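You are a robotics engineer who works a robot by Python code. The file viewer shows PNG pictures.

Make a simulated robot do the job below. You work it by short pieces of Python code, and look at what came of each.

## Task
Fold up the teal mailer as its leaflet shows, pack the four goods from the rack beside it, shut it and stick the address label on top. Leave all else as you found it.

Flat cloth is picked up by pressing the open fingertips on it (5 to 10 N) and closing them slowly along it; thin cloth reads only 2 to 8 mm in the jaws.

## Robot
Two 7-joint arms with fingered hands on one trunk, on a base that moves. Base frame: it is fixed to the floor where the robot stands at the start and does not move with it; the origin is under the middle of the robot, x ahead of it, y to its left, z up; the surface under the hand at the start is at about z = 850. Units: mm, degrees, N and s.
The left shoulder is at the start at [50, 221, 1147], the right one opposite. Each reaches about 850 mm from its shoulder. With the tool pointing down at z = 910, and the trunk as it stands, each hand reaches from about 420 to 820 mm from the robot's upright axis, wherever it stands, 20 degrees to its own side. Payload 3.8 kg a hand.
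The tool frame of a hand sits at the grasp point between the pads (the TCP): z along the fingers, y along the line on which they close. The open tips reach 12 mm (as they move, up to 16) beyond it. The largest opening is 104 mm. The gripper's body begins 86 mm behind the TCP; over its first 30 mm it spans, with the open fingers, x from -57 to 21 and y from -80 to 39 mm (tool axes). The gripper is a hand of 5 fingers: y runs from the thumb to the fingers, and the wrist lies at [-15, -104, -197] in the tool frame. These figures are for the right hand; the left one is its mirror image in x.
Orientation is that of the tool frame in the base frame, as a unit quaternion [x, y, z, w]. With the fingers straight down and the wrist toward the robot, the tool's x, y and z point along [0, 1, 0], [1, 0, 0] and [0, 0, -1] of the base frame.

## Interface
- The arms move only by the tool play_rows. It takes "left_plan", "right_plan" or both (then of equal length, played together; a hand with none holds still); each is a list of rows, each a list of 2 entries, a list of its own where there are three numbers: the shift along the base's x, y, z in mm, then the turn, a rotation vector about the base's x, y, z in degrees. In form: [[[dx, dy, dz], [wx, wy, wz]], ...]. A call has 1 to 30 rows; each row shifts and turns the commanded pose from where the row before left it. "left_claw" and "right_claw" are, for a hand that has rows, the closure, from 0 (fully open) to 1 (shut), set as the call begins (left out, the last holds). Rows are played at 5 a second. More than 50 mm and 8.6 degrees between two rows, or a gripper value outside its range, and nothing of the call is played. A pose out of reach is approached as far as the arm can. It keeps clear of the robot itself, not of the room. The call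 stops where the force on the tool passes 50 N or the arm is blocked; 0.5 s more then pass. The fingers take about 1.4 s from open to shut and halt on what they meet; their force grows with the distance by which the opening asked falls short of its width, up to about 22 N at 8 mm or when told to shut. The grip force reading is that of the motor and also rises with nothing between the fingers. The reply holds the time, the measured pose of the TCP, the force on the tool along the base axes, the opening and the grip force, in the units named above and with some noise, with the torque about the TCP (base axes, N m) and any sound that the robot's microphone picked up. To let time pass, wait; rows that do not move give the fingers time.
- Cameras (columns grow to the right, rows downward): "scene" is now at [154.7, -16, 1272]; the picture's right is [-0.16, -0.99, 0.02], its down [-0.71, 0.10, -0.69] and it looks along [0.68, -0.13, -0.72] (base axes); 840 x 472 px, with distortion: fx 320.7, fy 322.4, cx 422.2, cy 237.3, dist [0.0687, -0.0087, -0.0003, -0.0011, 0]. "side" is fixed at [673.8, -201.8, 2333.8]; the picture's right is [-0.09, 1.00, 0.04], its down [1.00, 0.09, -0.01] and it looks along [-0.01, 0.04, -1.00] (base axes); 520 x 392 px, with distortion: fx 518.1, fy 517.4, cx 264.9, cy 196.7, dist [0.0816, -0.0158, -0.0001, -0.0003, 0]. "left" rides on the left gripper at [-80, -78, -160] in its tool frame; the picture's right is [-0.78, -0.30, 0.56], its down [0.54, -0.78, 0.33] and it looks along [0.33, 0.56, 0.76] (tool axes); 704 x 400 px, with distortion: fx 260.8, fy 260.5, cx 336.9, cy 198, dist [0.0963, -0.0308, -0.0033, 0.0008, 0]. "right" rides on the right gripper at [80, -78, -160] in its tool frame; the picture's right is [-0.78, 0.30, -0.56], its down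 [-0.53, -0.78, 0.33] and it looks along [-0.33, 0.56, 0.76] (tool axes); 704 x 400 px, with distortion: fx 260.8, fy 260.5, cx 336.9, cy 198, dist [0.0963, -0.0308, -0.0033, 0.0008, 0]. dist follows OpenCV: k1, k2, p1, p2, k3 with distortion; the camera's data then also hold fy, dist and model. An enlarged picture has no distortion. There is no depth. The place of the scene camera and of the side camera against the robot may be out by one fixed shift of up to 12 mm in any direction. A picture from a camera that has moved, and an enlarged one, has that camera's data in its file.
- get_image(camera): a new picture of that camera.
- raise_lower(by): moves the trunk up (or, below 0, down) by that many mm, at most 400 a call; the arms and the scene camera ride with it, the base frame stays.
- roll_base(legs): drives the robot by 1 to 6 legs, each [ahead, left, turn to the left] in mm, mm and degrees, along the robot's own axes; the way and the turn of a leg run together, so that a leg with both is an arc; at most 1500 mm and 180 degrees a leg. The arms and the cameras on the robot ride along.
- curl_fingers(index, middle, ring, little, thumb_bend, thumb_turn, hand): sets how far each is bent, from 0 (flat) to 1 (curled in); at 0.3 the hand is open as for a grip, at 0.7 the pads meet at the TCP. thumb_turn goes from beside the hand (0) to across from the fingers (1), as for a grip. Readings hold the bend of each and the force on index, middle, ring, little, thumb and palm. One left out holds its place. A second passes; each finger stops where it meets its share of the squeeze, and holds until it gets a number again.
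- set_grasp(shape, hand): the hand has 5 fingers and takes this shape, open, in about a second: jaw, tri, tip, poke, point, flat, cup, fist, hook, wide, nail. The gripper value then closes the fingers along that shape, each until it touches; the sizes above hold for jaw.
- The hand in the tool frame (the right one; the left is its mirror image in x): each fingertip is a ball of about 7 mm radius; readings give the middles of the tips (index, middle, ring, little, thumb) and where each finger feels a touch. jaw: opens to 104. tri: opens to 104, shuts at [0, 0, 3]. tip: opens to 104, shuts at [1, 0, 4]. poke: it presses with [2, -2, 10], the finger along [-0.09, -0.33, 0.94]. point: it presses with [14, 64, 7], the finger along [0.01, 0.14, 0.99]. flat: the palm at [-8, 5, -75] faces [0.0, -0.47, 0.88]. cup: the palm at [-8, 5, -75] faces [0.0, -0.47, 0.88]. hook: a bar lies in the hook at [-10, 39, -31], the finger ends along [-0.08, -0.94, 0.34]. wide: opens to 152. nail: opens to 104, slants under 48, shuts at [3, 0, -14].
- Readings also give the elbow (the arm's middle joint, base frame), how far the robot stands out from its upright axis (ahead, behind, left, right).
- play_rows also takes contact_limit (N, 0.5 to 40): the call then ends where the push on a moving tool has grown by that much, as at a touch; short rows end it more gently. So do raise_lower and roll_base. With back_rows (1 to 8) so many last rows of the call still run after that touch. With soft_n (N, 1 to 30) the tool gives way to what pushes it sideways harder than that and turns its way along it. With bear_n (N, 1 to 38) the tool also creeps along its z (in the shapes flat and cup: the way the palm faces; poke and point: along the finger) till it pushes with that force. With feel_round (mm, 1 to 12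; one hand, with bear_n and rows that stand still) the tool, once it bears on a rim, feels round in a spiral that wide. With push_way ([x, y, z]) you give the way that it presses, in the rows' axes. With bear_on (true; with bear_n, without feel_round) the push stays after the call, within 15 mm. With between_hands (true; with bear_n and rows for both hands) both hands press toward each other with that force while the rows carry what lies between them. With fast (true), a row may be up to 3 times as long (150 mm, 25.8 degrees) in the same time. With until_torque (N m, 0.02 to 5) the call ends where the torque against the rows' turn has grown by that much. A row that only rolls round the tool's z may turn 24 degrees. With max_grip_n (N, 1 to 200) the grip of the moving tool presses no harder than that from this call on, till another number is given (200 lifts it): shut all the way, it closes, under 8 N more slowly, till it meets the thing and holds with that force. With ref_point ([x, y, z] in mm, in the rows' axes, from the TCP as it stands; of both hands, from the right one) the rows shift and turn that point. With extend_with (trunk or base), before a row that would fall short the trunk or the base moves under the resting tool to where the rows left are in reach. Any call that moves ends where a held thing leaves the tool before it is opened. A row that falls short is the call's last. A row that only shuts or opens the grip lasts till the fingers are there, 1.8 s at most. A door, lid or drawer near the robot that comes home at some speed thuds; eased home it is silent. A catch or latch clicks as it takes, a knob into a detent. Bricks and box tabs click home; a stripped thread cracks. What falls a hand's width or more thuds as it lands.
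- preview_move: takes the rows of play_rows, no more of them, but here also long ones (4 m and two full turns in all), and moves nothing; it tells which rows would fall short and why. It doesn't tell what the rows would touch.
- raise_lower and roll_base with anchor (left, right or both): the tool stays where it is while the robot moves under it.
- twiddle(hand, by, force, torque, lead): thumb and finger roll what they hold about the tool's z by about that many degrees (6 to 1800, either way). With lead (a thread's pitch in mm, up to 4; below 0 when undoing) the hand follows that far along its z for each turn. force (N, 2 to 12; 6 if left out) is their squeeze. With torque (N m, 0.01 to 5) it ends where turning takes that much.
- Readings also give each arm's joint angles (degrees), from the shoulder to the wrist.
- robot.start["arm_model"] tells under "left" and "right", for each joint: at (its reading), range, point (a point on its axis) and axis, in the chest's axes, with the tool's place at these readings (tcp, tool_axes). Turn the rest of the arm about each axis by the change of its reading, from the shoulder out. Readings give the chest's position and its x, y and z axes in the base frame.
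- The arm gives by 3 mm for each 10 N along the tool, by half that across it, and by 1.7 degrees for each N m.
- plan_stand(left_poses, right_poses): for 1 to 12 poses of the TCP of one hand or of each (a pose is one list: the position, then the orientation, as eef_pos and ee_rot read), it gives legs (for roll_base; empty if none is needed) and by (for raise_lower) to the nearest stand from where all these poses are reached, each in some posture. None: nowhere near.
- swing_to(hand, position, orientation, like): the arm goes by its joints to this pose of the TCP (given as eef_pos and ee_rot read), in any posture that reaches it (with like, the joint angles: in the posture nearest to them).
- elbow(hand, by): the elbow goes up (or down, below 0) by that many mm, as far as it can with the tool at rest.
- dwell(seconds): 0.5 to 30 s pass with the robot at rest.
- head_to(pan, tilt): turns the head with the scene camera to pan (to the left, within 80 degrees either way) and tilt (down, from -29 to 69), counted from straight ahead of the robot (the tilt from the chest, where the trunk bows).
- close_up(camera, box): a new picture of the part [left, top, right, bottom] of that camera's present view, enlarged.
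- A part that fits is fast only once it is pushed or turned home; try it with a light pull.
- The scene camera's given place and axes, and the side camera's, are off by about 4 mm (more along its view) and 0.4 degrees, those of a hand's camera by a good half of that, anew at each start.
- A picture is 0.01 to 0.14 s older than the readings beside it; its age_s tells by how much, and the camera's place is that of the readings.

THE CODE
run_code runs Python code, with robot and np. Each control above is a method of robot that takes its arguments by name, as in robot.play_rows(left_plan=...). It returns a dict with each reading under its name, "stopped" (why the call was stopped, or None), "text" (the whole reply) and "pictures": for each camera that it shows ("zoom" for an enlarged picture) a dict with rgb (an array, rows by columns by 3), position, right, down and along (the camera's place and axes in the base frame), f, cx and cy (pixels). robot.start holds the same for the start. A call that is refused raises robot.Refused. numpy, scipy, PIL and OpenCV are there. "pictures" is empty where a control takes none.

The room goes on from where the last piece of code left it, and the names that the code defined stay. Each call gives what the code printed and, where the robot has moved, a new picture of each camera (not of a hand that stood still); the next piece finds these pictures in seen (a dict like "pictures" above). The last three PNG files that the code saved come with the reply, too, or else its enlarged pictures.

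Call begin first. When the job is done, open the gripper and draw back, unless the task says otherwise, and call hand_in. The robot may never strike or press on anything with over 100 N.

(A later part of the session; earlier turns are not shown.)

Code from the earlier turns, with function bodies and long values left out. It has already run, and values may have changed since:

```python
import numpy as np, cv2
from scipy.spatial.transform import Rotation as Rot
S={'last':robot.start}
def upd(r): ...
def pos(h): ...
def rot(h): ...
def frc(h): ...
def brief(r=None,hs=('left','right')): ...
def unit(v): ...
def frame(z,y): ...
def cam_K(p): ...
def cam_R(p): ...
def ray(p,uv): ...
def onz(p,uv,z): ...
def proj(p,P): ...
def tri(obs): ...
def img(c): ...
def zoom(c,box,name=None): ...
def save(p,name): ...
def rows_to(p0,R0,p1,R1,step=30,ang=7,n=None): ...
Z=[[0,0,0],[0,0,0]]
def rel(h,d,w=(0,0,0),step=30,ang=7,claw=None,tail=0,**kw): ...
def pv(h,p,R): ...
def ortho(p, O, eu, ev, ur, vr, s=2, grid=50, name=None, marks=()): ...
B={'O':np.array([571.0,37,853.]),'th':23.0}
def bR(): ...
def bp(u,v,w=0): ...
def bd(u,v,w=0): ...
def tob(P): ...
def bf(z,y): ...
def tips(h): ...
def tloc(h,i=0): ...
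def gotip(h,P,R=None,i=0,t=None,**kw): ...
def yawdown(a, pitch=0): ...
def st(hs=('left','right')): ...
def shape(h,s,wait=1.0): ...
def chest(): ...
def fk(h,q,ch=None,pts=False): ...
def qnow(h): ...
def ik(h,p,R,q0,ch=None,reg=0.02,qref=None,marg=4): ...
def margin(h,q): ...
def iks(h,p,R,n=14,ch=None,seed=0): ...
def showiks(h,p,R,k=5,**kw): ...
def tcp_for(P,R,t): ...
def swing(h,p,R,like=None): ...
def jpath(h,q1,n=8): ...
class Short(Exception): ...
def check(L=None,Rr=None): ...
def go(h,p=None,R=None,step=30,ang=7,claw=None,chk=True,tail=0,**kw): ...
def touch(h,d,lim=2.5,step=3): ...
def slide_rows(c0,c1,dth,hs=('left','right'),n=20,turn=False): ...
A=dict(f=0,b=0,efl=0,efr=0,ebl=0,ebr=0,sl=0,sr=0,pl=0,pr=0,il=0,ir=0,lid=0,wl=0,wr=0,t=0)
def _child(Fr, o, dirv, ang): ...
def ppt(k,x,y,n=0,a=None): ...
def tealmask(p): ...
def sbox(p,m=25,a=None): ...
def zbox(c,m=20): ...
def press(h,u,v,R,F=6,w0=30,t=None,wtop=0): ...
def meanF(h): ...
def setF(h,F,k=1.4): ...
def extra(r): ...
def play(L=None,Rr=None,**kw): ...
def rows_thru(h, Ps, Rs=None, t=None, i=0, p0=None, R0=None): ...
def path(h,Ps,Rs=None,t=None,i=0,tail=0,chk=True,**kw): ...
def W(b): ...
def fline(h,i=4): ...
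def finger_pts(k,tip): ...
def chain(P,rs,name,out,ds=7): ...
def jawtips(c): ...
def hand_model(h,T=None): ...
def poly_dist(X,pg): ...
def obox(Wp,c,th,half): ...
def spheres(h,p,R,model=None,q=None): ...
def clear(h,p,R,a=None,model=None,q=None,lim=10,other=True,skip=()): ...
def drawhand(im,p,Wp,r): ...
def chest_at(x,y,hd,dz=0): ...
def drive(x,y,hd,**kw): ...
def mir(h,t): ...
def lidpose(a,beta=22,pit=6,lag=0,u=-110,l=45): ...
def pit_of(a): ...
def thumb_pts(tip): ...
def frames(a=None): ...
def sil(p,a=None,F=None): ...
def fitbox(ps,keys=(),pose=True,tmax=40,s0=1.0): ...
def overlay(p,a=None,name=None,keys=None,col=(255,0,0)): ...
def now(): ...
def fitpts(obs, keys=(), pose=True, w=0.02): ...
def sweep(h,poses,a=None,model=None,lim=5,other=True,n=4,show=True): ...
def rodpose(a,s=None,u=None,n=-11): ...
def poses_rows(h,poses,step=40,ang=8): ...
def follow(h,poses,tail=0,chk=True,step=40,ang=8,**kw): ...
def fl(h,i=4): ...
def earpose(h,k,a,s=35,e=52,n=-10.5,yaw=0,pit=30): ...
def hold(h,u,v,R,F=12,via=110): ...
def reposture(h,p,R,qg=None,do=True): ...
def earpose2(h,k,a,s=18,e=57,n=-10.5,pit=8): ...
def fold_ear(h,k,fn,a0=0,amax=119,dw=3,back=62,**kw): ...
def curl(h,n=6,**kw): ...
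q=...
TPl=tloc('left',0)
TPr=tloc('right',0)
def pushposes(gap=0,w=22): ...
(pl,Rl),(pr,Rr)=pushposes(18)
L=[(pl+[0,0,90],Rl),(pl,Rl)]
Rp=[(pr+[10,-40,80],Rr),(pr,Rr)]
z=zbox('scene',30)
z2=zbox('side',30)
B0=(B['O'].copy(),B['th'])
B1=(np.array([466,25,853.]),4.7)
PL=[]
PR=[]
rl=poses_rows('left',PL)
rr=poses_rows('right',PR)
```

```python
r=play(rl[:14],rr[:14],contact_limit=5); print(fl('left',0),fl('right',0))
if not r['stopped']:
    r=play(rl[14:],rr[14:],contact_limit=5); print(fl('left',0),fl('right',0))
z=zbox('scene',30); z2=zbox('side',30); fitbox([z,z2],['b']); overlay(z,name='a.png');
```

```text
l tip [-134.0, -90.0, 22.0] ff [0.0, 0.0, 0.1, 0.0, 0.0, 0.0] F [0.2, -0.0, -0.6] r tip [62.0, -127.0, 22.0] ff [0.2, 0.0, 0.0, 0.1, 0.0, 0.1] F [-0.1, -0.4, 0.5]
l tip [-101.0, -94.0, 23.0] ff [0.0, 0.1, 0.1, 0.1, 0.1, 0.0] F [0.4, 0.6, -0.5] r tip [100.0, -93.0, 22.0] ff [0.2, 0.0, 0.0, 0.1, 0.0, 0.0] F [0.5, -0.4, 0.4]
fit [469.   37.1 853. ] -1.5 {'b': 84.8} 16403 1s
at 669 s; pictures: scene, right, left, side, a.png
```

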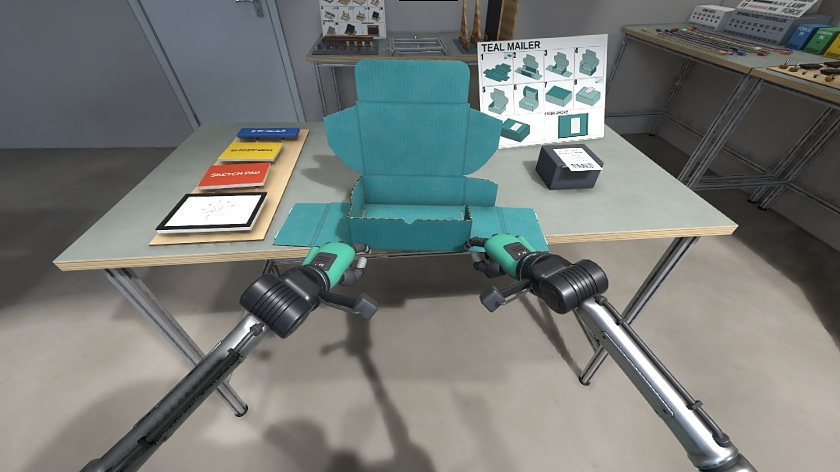

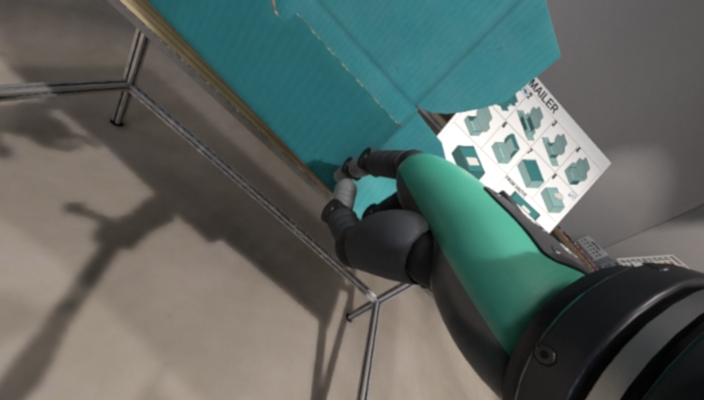

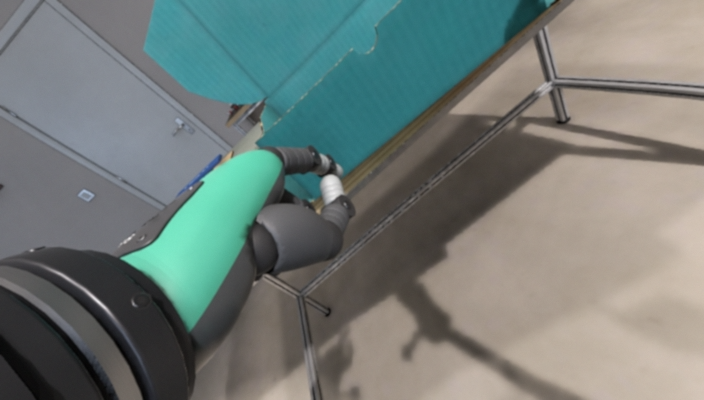

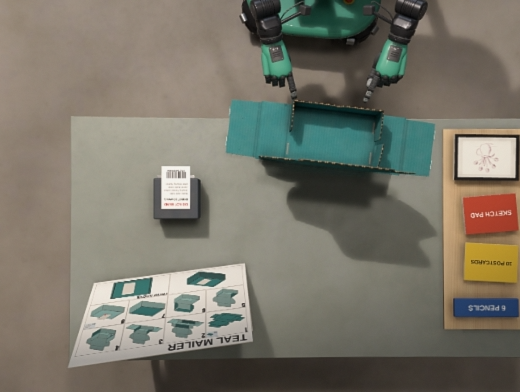

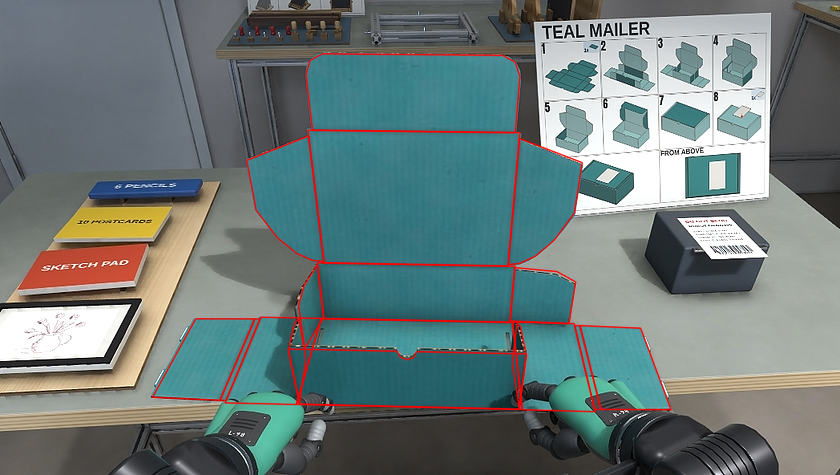

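```python
lib=r'''
def bear(h,F):
    a={h+'_plan':[Z]*6}; r=upd(robot.play_rows(bear_n=F,bear_on=True,push_way=[0,0,-1],**a)); return r
def hold(h,u,v,R,F=12,via=110):
    TT=tloc(h,4); top=tcp_for(bp(u,v,via),R,TT); low=tcp_for(bp(u,v,20),R,TT)
    up=pos(h).copy(); up[2]=max(up[2],top[2])
    sweep(h,[(up,rot(h)),(top,R),(low,R)],lim=2)
    follow(h,[(up,rot(h)),(top,R)],step=30); follow(h,[(low,R)],step=15)
    r=rel(h,[0,0,-20],step=2,contact_limit=4)
    if not r['stopped']: print('NO TOUCH'); return
    r=bear(h,F); print(fl(h),extra(r)[-200:])
def refit(keys=('b',),name='a.png'):
    z=zbox('scene',30); z2=zbox('side',30); fitbox([z,z2],list(keys))
    if name: overlay(z,name=name)
    return z,z2
'''
open('lib21.py','w').write(lib); exec(lib)
play([[[-8,0,0],[0,0,0]]]*3+[[[0,12,25],[0,0,0]]]*6,[[[-8,0,0],[0,0,0]]]*3+[[[0,-25,25],[0,0,0]]]*6)
upd(robot.set_grasp(hand='left',shape='jaw')); play([Z]*10,None,left_claw=0.95)
curl('right',index=0,middle=0,ring=0,little=0,thumb_bend=0,thumb_turn=0)
go('left',[240,170,1030],yawdown(-25,10)); go('right',[250,-300,1040],yawdown(10,28))
drive(-30,-15,0); upd(robot.head_to(pan=3,tilt=45))
z,z2=refit()
hold('left',10,10,yawdown(-25,10),12)
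```

```text
right bend [0.0, 0.06, 0.1, 0.27, 0.06, 0.2] tips [[12.1, 94.9, -24.9], [-11.1, 99.0, -14.3], [-32.3, 87.5, -17.1], [-51.6, 59.8, -26.6], [101.5, -55.2, -65.8]]
base [-27.6, -11.4, 0.7] None 
fit [469.5  35.  853. ] -1.6 {'b': 84.4} 21035 1s
 leg 0 ikerr 0.0 q [36, 45, -19, 127, 50, -82, 18] []
 leg 1 ikerr 0.0 q [43, 26, -40, 115, 29, -79, 25] []
 leg 2 ikerr 0.0 q [34, 27, -43, 110, 23, -66, 24] []
stopped: stopped in row 9 (left hand): the force on the tool changed by as much as was asked; the comman
l tip [10.0, 11.0, 9.0] ff [0.0, 0.1, 0.1, 0.0, 12.0, 0.1] F [-1.7, -2.0, 10.5] left_mean force: [-1.91, 1.78, 10.54] / left_still pressing with: 12 / left_touch: [-, -, -, -, [-3.0, -12.7, 11.9]] / right_mean force: [0.06, -0.13, -0.01]
at 703 s; pictures: scene, right, left, side, a.png
```

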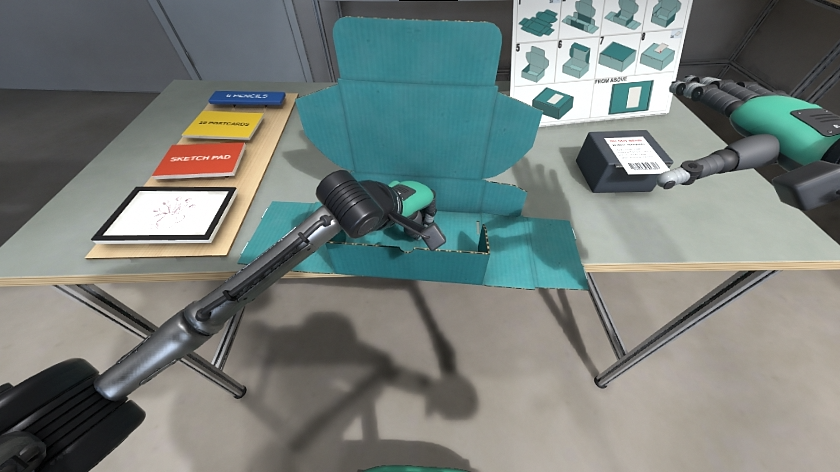

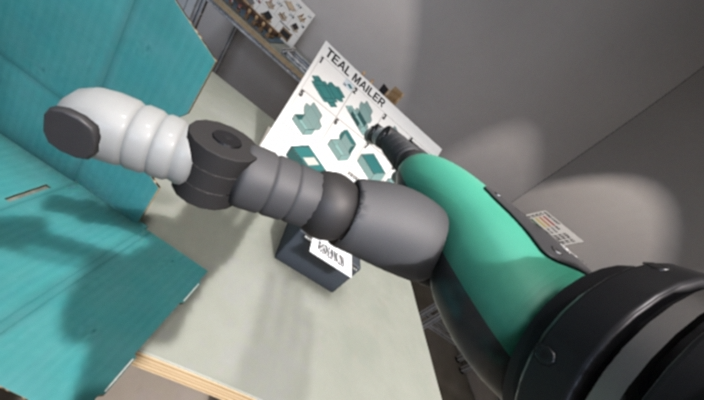

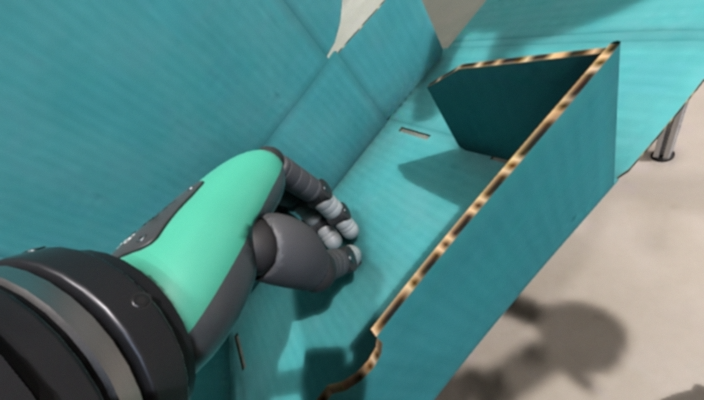

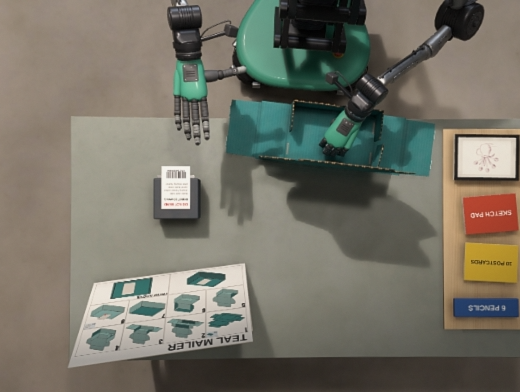

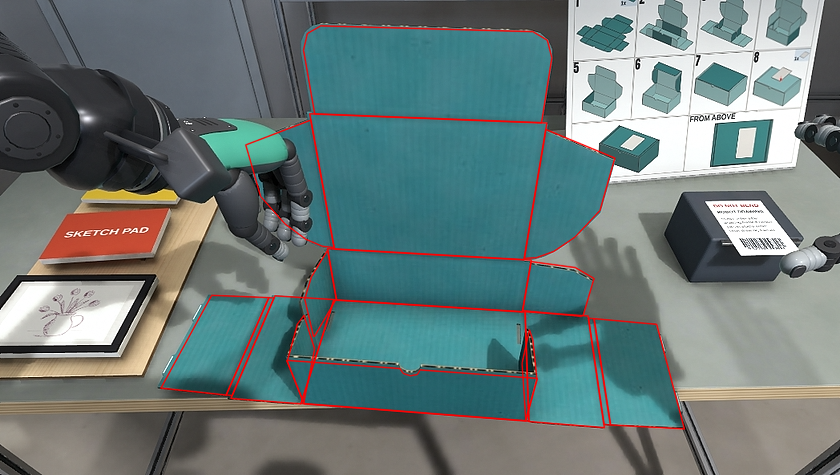

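```python
MRr=hand_model('right'); TRr=tloc('right',4); print(TRr)
kw=dict(s=30,e=52,yaw=8,pit=28)
p0,R0=earpose('right','ebr',-16,**kw)
pre=[(tcp_for(bp(212,118,130),R0,TRr),R0),(tcp_for(bp(200,118,95),R0,TRr),R0),(tcp_for(bp(172,115,80),R0,TRr),R0),(p0,R0)]
sweep('right',pre,lim=10)
follow('right',pre[:1],step=25); follow('right',pre[1:],step=12); print(fl('left'))
for a0 in (-6,4,14):
    r=follow('right',[earpose('right','ebr',a,**kw) for a in np.linspace(a0,a0+10,5)],tail=3); print(a0+10,fl('right'),'|',fl('left'))
    if S['last']['right_finger forces'][4]>2.6: break
p=img('right'); c=proj(p,W(ppt('ebr',3,65)))[0]; print(c)
zoom('scene',[470,170,590,240],'a.png'); zoom('left',[360,0,500,100],'b.png');
```

```text
[107.3 -45.8 -89. ]
 leg 0 ikerr 0.0 q [37, 27, -15, 81, 26, -42, 5] []
 leg 1 ikerr 0.0 q [35, 24, -16, 78, 24, -37, 6] []
 leg 2 ikerr 0.0 q [34, 20, -16, 78, 18, -36, 8] []
 leg 3 ikerr 0.0 q [32, 19, -17, 72, 17, -29, 8] []
l tip [10.0, 9.0, 10.0] ff [0.0, 0.0, 0.0, 0.1, 11.8, 0.0] F [-1.1, 0.9, 11.9]
4 r tip [177.0, 91.0, 31.0] ff [0.0, 0.1, 0.0, 0.0, 0.7, 0.1] F [0.4, 0.6, -0.4] | l tip [10.0, 10.0, 10.0] ff [0.1, 0.1, 0.0, 0.1, 12.9, 0.0] F [-2.1, 0.1, 12.3]
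14 r tip [172.0, 85.0, 31.0] ff [0.0, 0.1, 0.0, 0.0, 0.8, 0.0] F [0.4, 1.2, -0.2] | l tip [10.0, 9.0, 9.0] ff [0.0, 0.0, 0.0, 0.1, 12.1, 0.0] F [-1.6, 0.0, 12.1]
24 r tip [175.0, 75.0, 32.0] ff [0.0, 0.0, 0.0, 0.1, 1.2, 0.0] F [0.4, 0.8, 0.0] | l tip [10.0, 10.0, 10.0] ff [0.0, 0.0, 0.0, 0.0, 11.4, 0.1] F [-1.5, 0.0, 11.8]
[143.09612202 230.53358619]
at 717 s; pictures: scene, right, left, side, a.png, b.png
```

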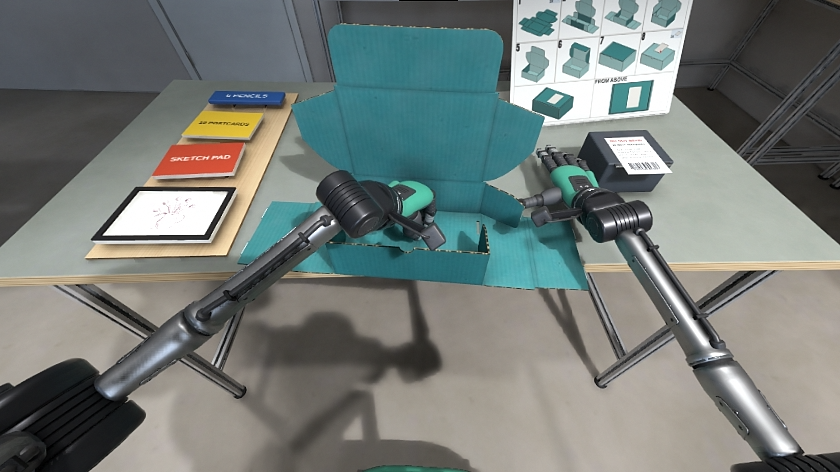

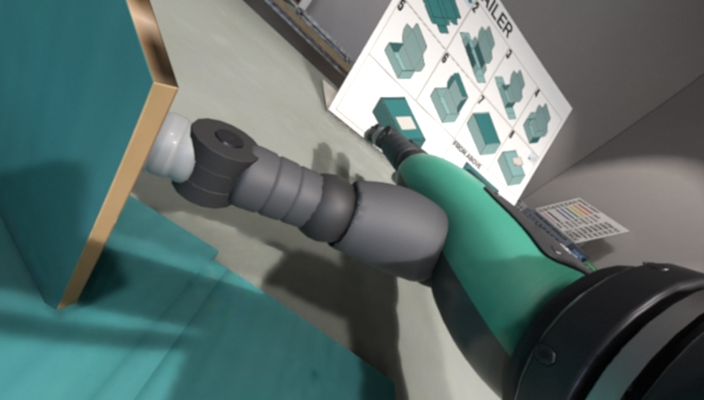

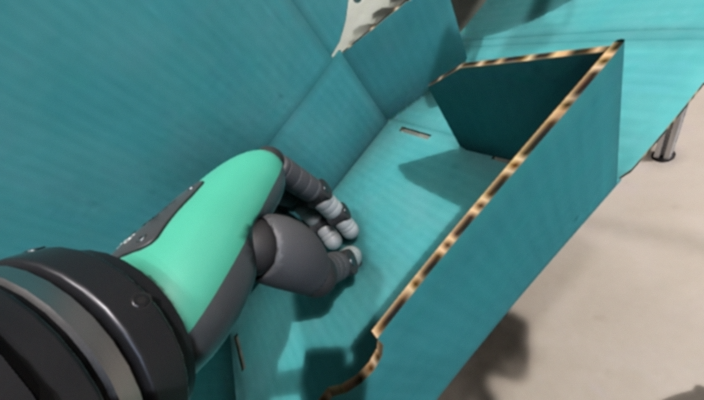

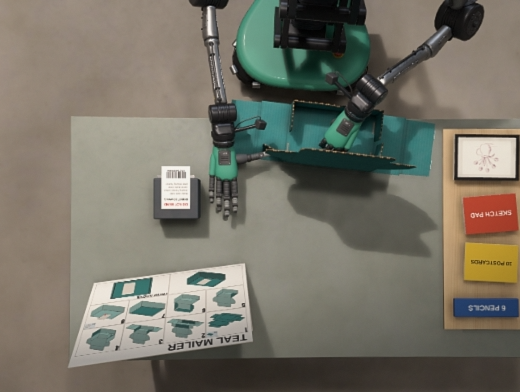

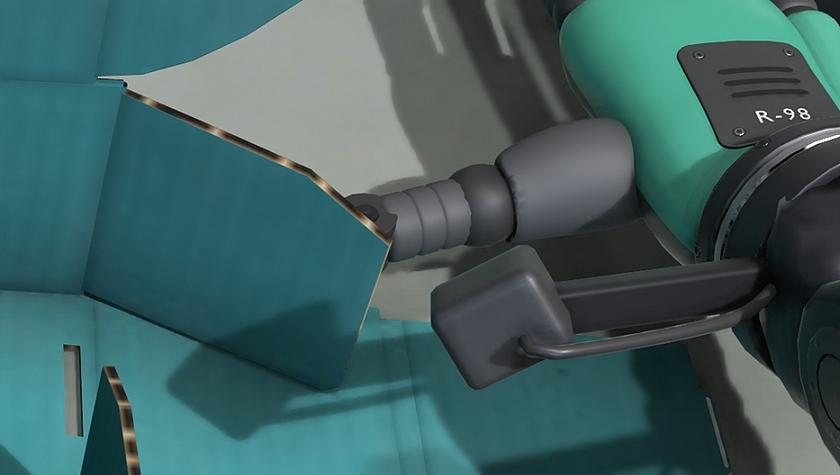

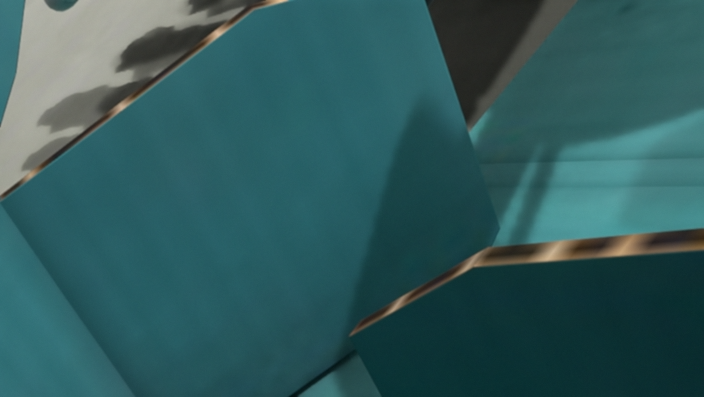

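```python
kw=dict(s=32,e=52,yaw=6,pit=28)
fold_ear('right','ebr',earpose,a0=26,amax=116,back=56,**kw)
A['ebr']=85
rel('right',bd(35,-20,30),step=12); rel('right',bd(20,-60,110),step=20)
z,z2=refit()
z2=zoom('side',[260,85,400,180]); save(np.hstack([z2['rgb'],overlay(z2)]),'b.png')
```

```text
46 r tip [166.0, 60.0, 37.0] ff [0.0, 0.0, 0.0, 0.1, 0.9, 0.0] F [0.5, 0.5, -0.3] | l tip [10.0, 10.0, 9.0] ff [0.0, 0.1, 0.1, 0.0, 11.3, 0.0] F [-1.5, -0.2, 11.3]
70 r tip [150.0, 41.0, 36.0] ff [0.0, 0.1, 0.1, 0.0, 0.8, 0.0] F [0.7, 0.6, 0.2] | l tip [10.0, 10.0, 9.0] ff [0.1, 0.1, 0.0, 0.1, 10.9, 0.0] F [-1.2, -0.2, 11.1]
93 r tip [130.0, 30.0, 33.0] ff [0.0, 0.0, 0.1, 0.0, 0.6, 0.0] F [0.8, 0.1, -0.0] | l tip [10.0, 10.0, 10.0] ff [0.1, 0.1, 0.0, 0.1, 11.6, 0.0] F [-1.1, -0.0, 11.7]
116 r tip [111.0, 34.0, 37.0] ff [0.0, 0.0, 0.0, 0.0, 0.8, 0.0] F [0.6, -0.2, -0.1] | l tip [10.0, 10.0, 10.0] ff [0.0, 0.1, 0.1, 0.0, 11.5, 0.1] F [-0.8, 0.2, 11.5]
fit [469.2  35.4 853. ] -1.6 {'b': 79.6} 25727 1s
at 739 s; pictures: scene, right, side, a.png, b.png
```

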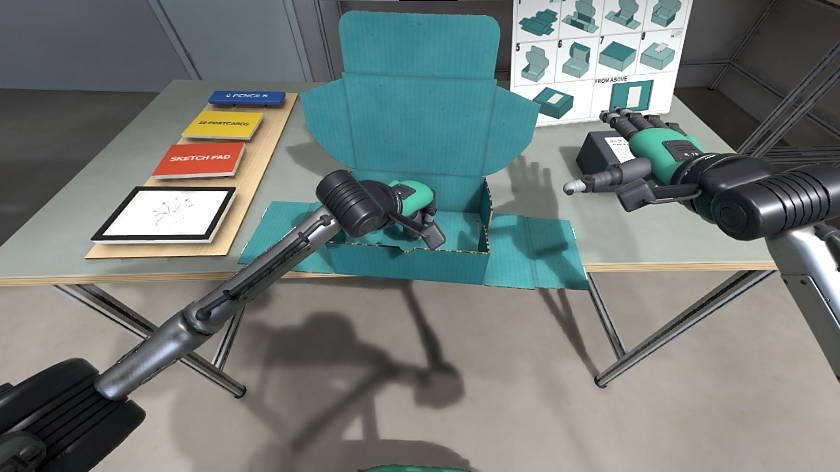

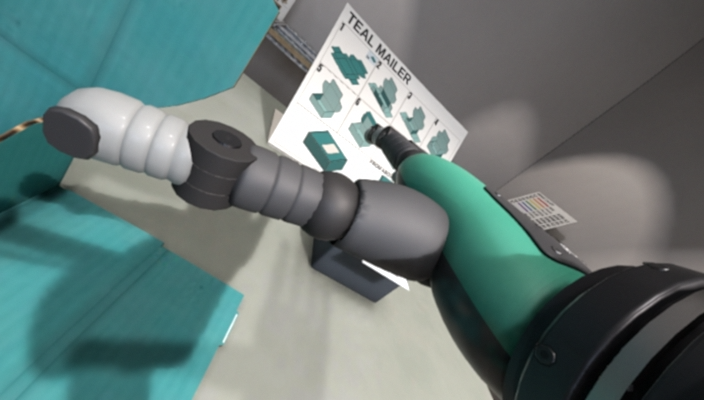

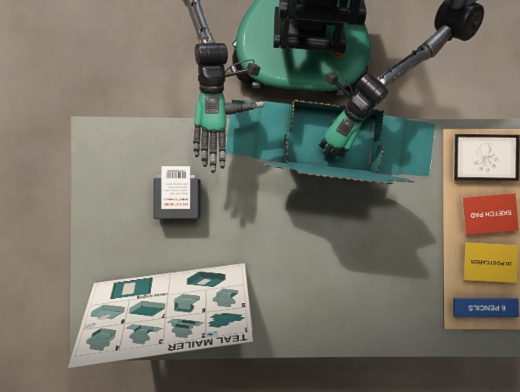

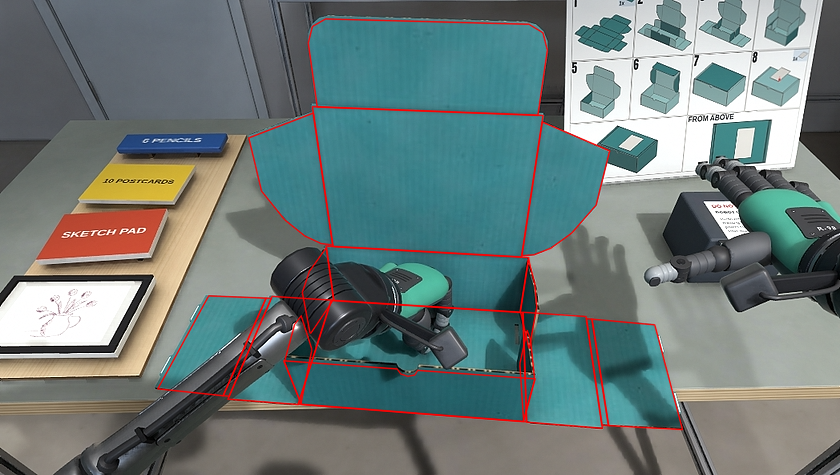

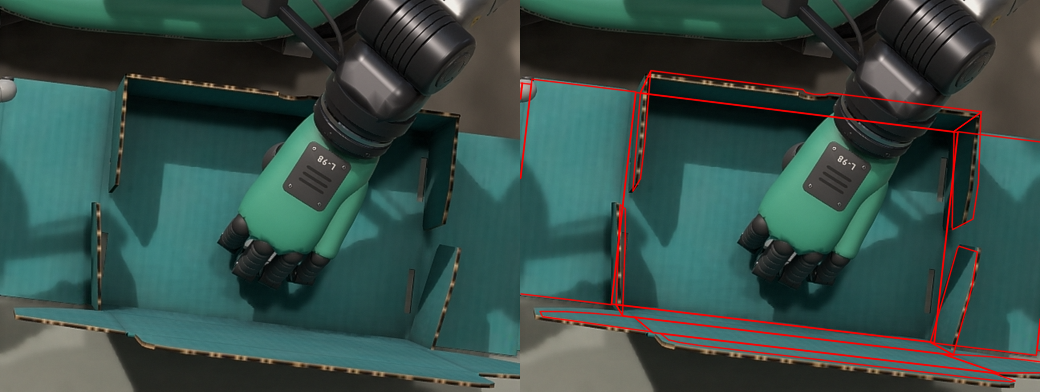

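```python
A.update(efr=91,ebr=84,b=80)
rel('left',[0,0,14],step=7)
go('right',tcp_for(bp(260,-60,130),yawdown(5,28),[0,0,0]),yawdown(5,28))
rel('left',[0,0,100],step=20)
drive(-130,-5,0); upd(robot.head_to(pan=0,tilt=40))
z,z2=refit()
hold('left',-32,8,yawdown(-35,8),14)
TI=tloc('right',0); MRr=hand_model('right')
def sidepose(h,a,s=68,n=-11,pit=24):
    sg=1 if h=='right' else -1; k='sr' if h=='right' else 'sl'
    v=float(np.interp(a,[0,20,50],[-66,-64,-45])); rl=float(np.interp(a,[5,90],[0,30]))
    R=Rot.from_rotvec(bd(0,-sg,0)*rl,degrees=True)*yawdown(0,pit)
    return tcp_for(W(ppt(k,v,s,n,{k:a})),R,tloc(h,0)),R
q=qnow('right')
for a in (-6,0,15,30,60,90):
    p,R=sidepose('right',a); q,e=ik('right',p,R,q); print(a,q.round().astype(int).tolist(),round(e,1),clear('right',p,R,{'sr':max(a,0)},MRr,q,lim=12))
p0,R0=sidepose('right',-6)
pre=[(p0+bd(10,-50,90),R0),(p0+bd(0,-45,0),R0),(p0,R0)]
sweep('right',pre,lim=10)
```

```text
Traceback (most recent call last):
  File "code77", line 3, in <module>
    go('right',tcp_for(bp(260,-60,130),yawdown(5,28),[0,0,0]),yawdown(5,28))
    ~~^^^^^^^^^^^^^^^^^^^^^^^^^^^^^^^^^^^^^^^^^^^^^^^^^^^^^^^^^^^^^^^^^^^^^^
Short: right hand would fall short: row 4, 5 (row 4: joint 4 at its end (1 is at the shoulder); short by 3.0 mm and 0.0 degrees; the last pose is in reach with the trunk moved by 50.0 mm; with extend_with the robot looks for a place from which the rows are in reach)
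at 740 s; pictures: scene, left, side
```

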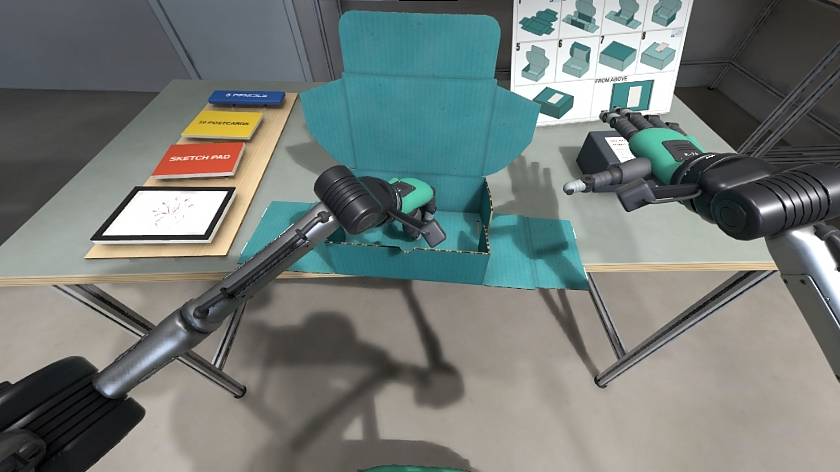

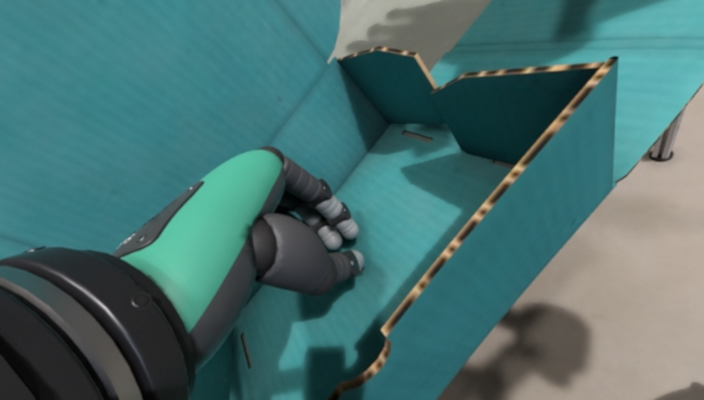

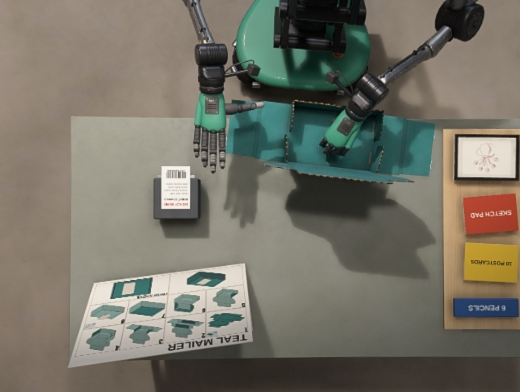

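```python
rel('left',[0,0,100],step=20); print(tob(tips('right'))[:,2].round())
drive(-150,-5,0); upd(robot.head_to(pan=0,tilt=40))
z,z2=refit()
hold('left',-32,8,yawdown(-35,8),14)
TI=tloc('right',0); MRr=hand_model('right')
def sidepose(h,a,s=68,n=-11,pit=24):
    sg=1 if h=='right' else -1; k='sr' if h=='right' else 'sl'
    v=float(np.interp(a,[0,20,50],[-66,-64,-45])); rl=float(np.interp(a,[5,90],[0,30]))
    R=Rot.from_rotvec(bd(0,-sg,0)*rl,degrees=True)*yawdown(0,pit)
    return tcp_for(W(ppt(k,v,s,n,{k:a})),R,tloc(h,0)),R
q=qnow('right')
for a in (-6,0,15,30,60,90):
    p,R=sidepose('right',a); q,e=ik('right',p,R,q); print(a,q.round().astype(int).tolist(),round(e,1),clear('right',p,R,{'sr':max(a,0)},MRr,q,lim=12))
p0,R0=sidepose('right',-6)
pre=[(p0+bd(20,0,80),R0),(p0+bd(0,-50,35),R0),(p0+bd(0,-45,0),R0),(p0,R0)]
sweep('right',pre,lim=10)
```

```text
[183. 183. 173. 176. 175.]
base [-149.5, -4.9, 0.8] None 
fit [469.1  35.8 853. ] -1.6 {'b': 79.5} 22167 0s
 leg 0 ikerr 0.0 q [43, 25, -39, 114, 29, -80, 24] []
 leg 1 ikerr 0.0 q [57, 19, -36, 80, 47, -69, -5] []
 leg 2 ikerr 0.0 q [50, 18, -38, 75, 45, -59, -9] []
stopped: stopped in row 8 (left hand): the force on the tool changed by as much as was asked; the comman
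l tip [-32.0, 8.0, 8.0] ff [0.1, 0.0, 0.0, 0.0, 14.2, 0.1] F [-2.2, -2.2, 12.1] left_mean force: [-2.17, 2.24, 12.13] / left_still pressing with: 14 / left_touch: [-, -, -, -, [-3.0, -13.3, 12.4]] / right_mean force: [-0.02, -0.12, -0.12]
-6 [-12, 10, -14, 115, -21, -39, 30] 0.0 [(-5.7, 'index', 'sr'), (-0.1, 'middle', 'ir'), (0.2, 'middle', 'pr'), (2.8, 'middle', 'sr'), (6.1, 'index', 'pr'), (6.9, 'ring', 'ir')]
0 [-12, 10, -14, 116, -20, -40, 30] 0.0 [(-8.0, 'index', 'sr'), (-7.1, 'middle', 'ir'), (-4.4, 'middle', 'pr'), (1.1, 'ring', 'ir'), (2.4, 'middle', 'sr'), (3.8, 'index', 'pr'), (10.8, 'index', 'ir')]
15 [-11, 11, -14, 119, -22, -45, 28] 0.0 [(-8.0, 'index', 'sr'), (-2.4, 'middle', 'ir'), (-0.8, 'middle', 'pr'), (1.7, 'index', 'pr'), (4.1, 'middle', 'sr'), (7.5, 'ring', 'ir'), (8.3, 'index', 'ir')]
30 [-8, 10, -16, 120, -25, -50, 25] 0.0 [(-8.0, 'index', 'sr'), (-1.8, 'index', 'pr'), (-0.7, 'middle', 'ir'), (1.2, 'middle', 'pr'), (5.1, 'index', 'ir'), (5.7, 'middle', 'sr'), (10.3, 'ring', 'ir')]
60 [-2, 8, -21, 120, -33, -59, 18] 0.0 [(-8.3, 'index', 'sr'), (-6.8, 'index', 'pr'), (-2.9, 'index', 'ir'), (4.1, 'middle', 'ir'), (5.7, 'middle', 'pr'), (9.8, 'middle', 'sr')]
90 [2, 4, -28, 118, -44, -66, 14] 0.0 [(-8.4, 'index', 'pr'), (-7.2, 'index', 'ir'), (-6.5, 'index', 'sr'), (-1.6, 'index', 'efr'), (1.0, 'index', 'f')]
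 leg 0 ikerr 0.0 q [-9, 20, -13, 127, -12, -53, 31] []
 leg 1 ikerr 0.0 q [-20, 16, -16, 128, -24, -45, 36] []
 leg 2 ikerr 0.0 q [-20, 14, -16, 121, -27, -39, 38] []
 leg 3 ikerr 0.0 q [-10, 14, -16, 115, -23, -41, 36] [(-5.8, 'index', 'sr'), (-0.6, 'middle', 'ir'), (-0.3, 'middle', 'pr'), (2.5, 'middle', 'sr'), (5.9, 'index', 'pr'), (6.4, 'ring', 'ir')]
at 752 s; pictures: scene, right, left, side, a.png
```

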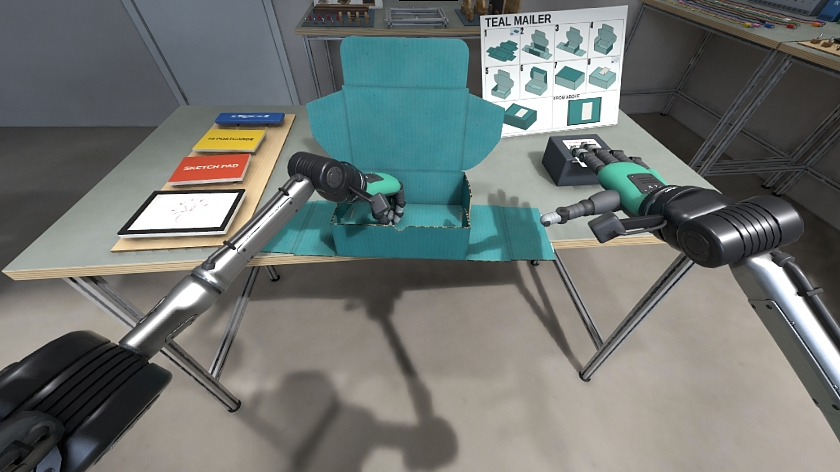

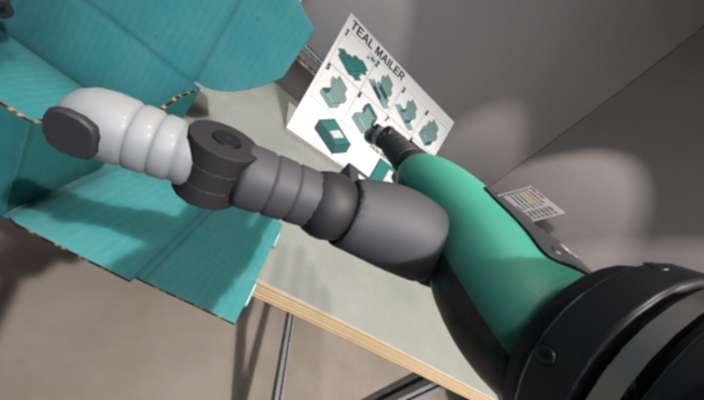

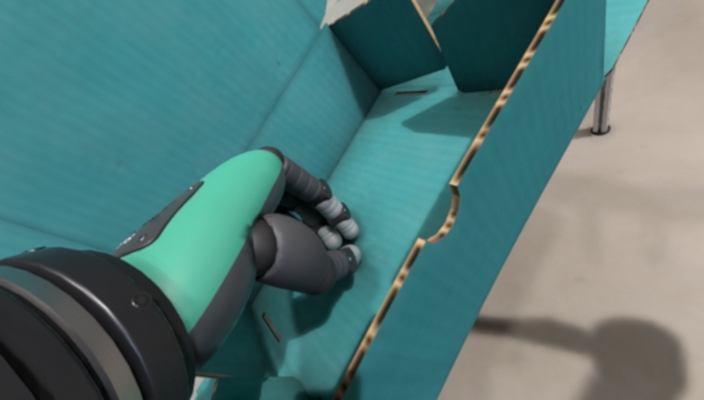

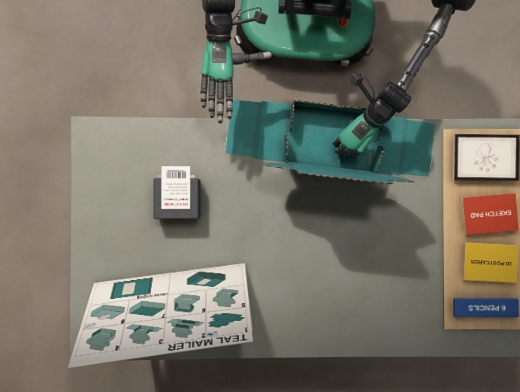

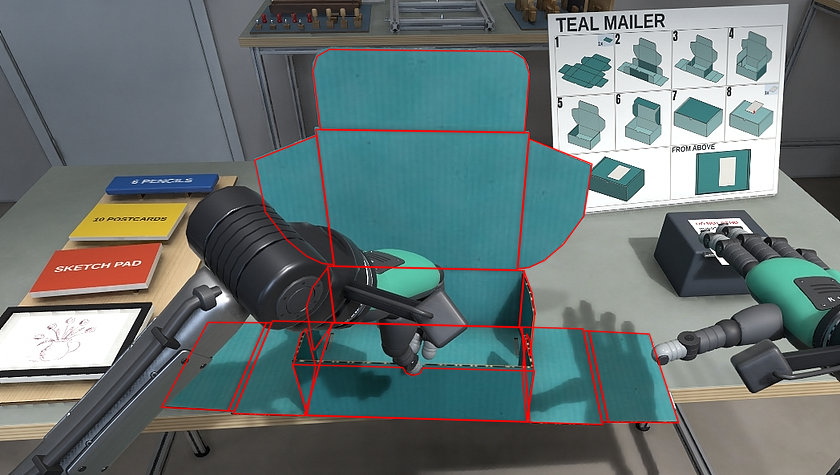

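```python
def sidepose(h,a,s=64,n=-11.5,pit=43):
    sg=1 if h=='right' else -1; k='sr' if h=='right' else 'sl'
    v=float(np.interp(a,[0,20,50],[-66,-64,-50])); rl=float(np.interp(a,[5,90],[0,20])); yw=float(np.interp(a,[5,60],[0,7]))
    R=Rot.from_rotvec(bd(0,-sg,0)*rl,degrees=True)*yawdown(sg*yw,pit)
    return tcp_for(W(ppt(k,v,s,n,{k:a})),R,tloc(h,0)),R
q=qnow('right')
for a in (-8,0,15,30,60,90):
    p,R=sidepose('right',a); q,e=ik('right',p,R,q); print(a,q.round().astype(int).tolist(),round(e,1),clear('right',p,R,{'sr':max(a,0)},MRr,q,lim=5))
p0,R0=sidepose('right',-8)
pre=[(p0+bd(20,0,80),R0),(p0+bd(0,-50,40),R0),(p0+bd(0,-45,0),R0),(p0,R0)]
sweep('right',pre,lim=8)
```

```text
-8 [-14, -12, 0, 99, -4, 1, -7] 0.0 [(2.9, 'index', 'sr')]
0 [-15, -12, 0, 101, -4, -1, -7] 0.0 [(-5.9, 'index', 'sr'), (-2.4, 'middle', 'ir'), (-2.4, 'middle', 'pr'), (0.7, 'middle', 'sr')]
15 [-15, -10, -1, 105, -4, -4, -8] 0.0 [(-5.6, 'index', 'sr'), (2.8, 'middle', 'ir'), (2.8, 'middle', 'pr'), (4.8, 'middle', 'sr')]
30 [-14, -7, -2, 108, -5, -8, -9] 0.0 [(-5.6, 'index', 'sr'), (3.8, 'index', 'pr')]
60 [-12, -4, -5, 112, -6, -16, -12] 0.0 [(-2.1, 'index', 'sr'), (1.2, 'index', 'pr')]
90 [-12, -10, -7, 115, -15, -20, -16] 0.0 [(0.5, 'index', 'sr'), (4.3, 'index', 'pr'), (4.4, 'index', 'efr')]
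 leg 0 ikerr 0.0 q [-16, -2, -5, 115, -26, -15, 23] []
 leg 1 ikerr 0.0 q [-26, -11, -4, 114, -32, -3, 21] []
 leg 2 ikerr 0.0 q [-23, -14, 0, 105, -32, 4, 20] []
 leg 3 ikerr 0.0 q [-14, -12, 1, 99, -32, 1, 20] [(2.5, 'index', 'sr'), (5.8, 'middle', 'pr'), (6.1, 'middle', 'ir'), (6.6, 'middle', 'sr')]
at 752 s; pictures: none, as the robot has not moved
```

```python
follow('right',pre[:3],step=20); go('right',*pre[3],step=4,contact_limit=3); print(fl('right',0))
save(img('right'),'b.png')
for a0 in (-8,12,28,44):
    r=follow('right',[sidepose('right',a) for a in np.linspace(a0,a0+(20 if a0<0 else 16),9)[1:]],tail=3); print(a0,fl('right',0),'|',fl('left'))
    if r['stopped'] or np.linalg.norm(meanF('right'))>7: break
A['sr']=60
z,z2=refit(['sr','b'])
```

```text
r tip [186.0, -66.0, -20.0] ff [0.0, 0.1, 0.0, 0.0, 0.1, 0.0] F [1.0, -0.9, -0.4]
-8 r tip [193.0, -65.0, -0.0] ff [0.2, 0.8, 0.0, 0.0, 0.0, 0.0] F [0.2, -0.2, -1.2] | l tip [-32.0, 7.0, 10.0] ff [0.0, 0.0, 0.1, 0.0, 14.4, 0.0] F [-1.9, 0.3, 14.2]
12 r tip [189.0, -61.0, 20.0] ff [2.0, 0.0, 0.0, 0.1, 0.0, 0.0] F [0.9, -1.0, -2.3] | l tip [-31.0, 8.0, 10.0] ff [0.0, 0.1, 0.1, 0.0, 13.7, 0.0] F [-1.6, -0.1, 13.6]
28 r tip [176.0, -51.0, 35.0] ff [2.4, 0.1, 0.1, 0.0, 0.1, 0.1] F [1.2, -0.1, -2.0] | l tip [-32.0, 8.0, 9.0] ff [0.0, 0.0, 0.0, 0.0, 14.3, 0.0] F [-2.4, -0.4, 14.0]
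44 r tip [171.0, -51.0, 46.0] ff [2.0, 0.1, 0.0, 0.1, 0.0, 0.0] F [1.8, -0.1, -0.9] | l tip [-31.0, 8.0, 9.0] ff [0.1, 0.0, 0.0, 0.0, 14.0, 0.0] F [-1.7, -0.0, 13.5]
fit [469.1  35.8 853. ] -1.6 {'sr': 59.5, 'b': 79.5} 19124 0s
at 770 s; pictures: scene, right, side, b.png, a.png
```

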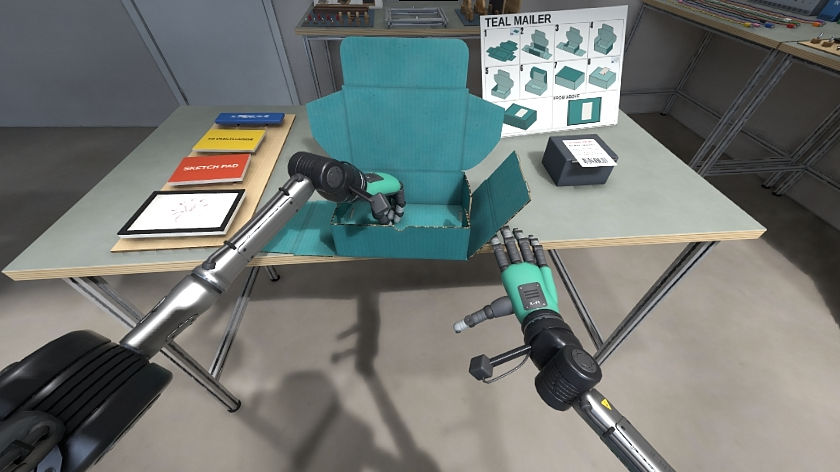

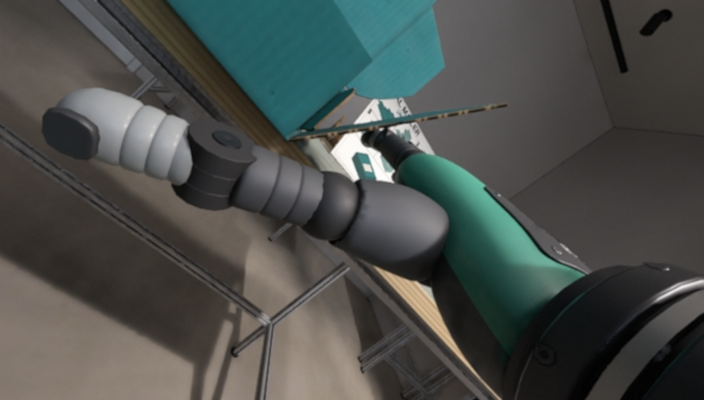

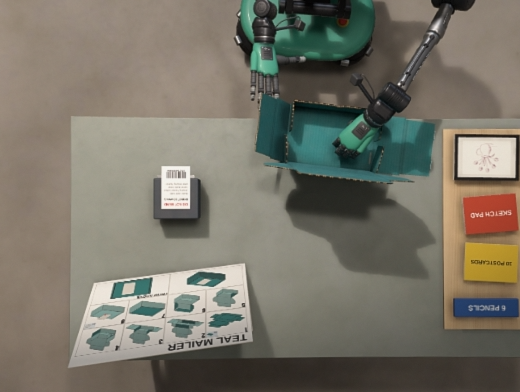

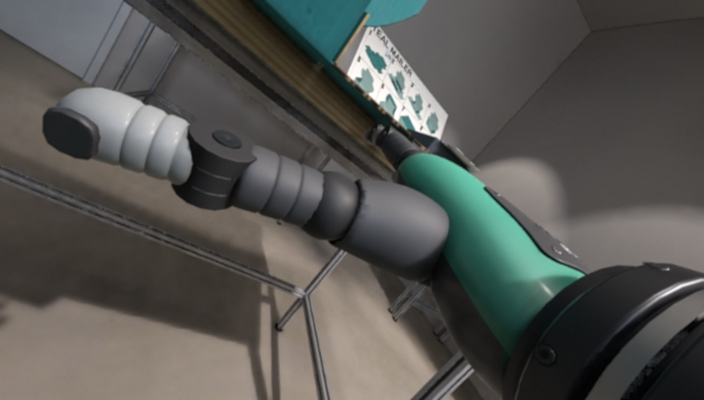

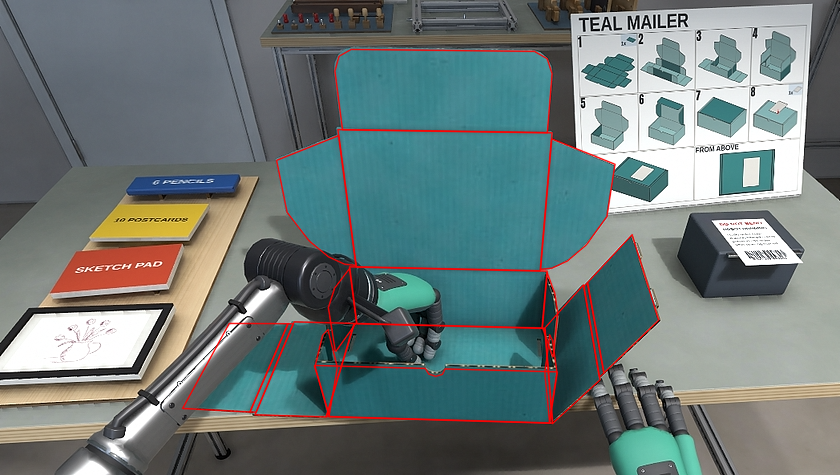

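```python
for a0,a1 in ((60,75),(75,86),(86,91),(91,95)):
    r=follow('right',[sidepose('right',a) for a in np.linspace(a0,a1,7)[1:]],tail=3); print(a1,fl('right',0),'|',fl('left'))
    if r['stopped'] or np.linalg.norm(meanF('right'))>4: break
upd(robot.dwell(seconds=20)); print(fl('right',0))
A['sr']=90;A['ebr']=90
z,z2=refit(['sr','b'])
z2=zoom('side',[260,85,340,180]); save(np.hstack([z2['rgb'],overlay(z2)]),'b.png')
zoom('scene',[420,130,540,270],'c.png');
```

```text
75 r tip [153.0, -50.0, 62.0] ff [1.2, 0.0, 0.0, 0.1, 0.0, 0.0] F [1.4, 0.2, -0.4] | l tip [-31.0, 8.0, 9.0] ff [0.1, 0.0, 0.0, 0.0, 13.8, 0.0] F [-1.7, -0.2, 13.8]
86 r tip [143.0, -50.0, 61.0] ff [1.3, 0.0, 0.0, 0.0, 0.1, 0.0] F [1.6, 0.3, -0.2] | l tip [-32.0, 8.0, 10.0] ff [0.0, 0.0, 0.0, 0.0, 14.5, 0.0] F [-2.0, -0.2, 14.4]
91 r tip [137.0, -50.0, 66.0] ff [1.8, 0.1, 0.0, 0.0, 0.0, 0.0] F [2.1, 0.3, -0.4] | l tip [-32.0, 8.0, 10.0] ff [0.0, 0.1, 0.0, 0.0, 14.1, 0.0] F [-1.6, -0.1, 14.1]
95 r tip [138.0, -52.0, 65.0] ff [5.6, 0.0, 0.0, 0.1, 0.1, 0.1] F [5.9, -0.7, -0.8] | l tip [-31.0, 6.0, 10.0] ff [0.1, 0.1, 0.0, 0.1, 14.0, 0.0] F [-2.0, -0.1, 14.0]
r tip [136.0, -51.0, 67.0] ff [3.7, 0.0, 0.0, 0.0, 0.0, 0.0] F [3.7, -0.2, -0.0]
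fit [469.7  35.1 853. ] -1.3 {'sr': 91.4, 'b': 79.7} 18869 1s
at 800 s; pictures: scene, right, side, a.png, b.png, c.png
```

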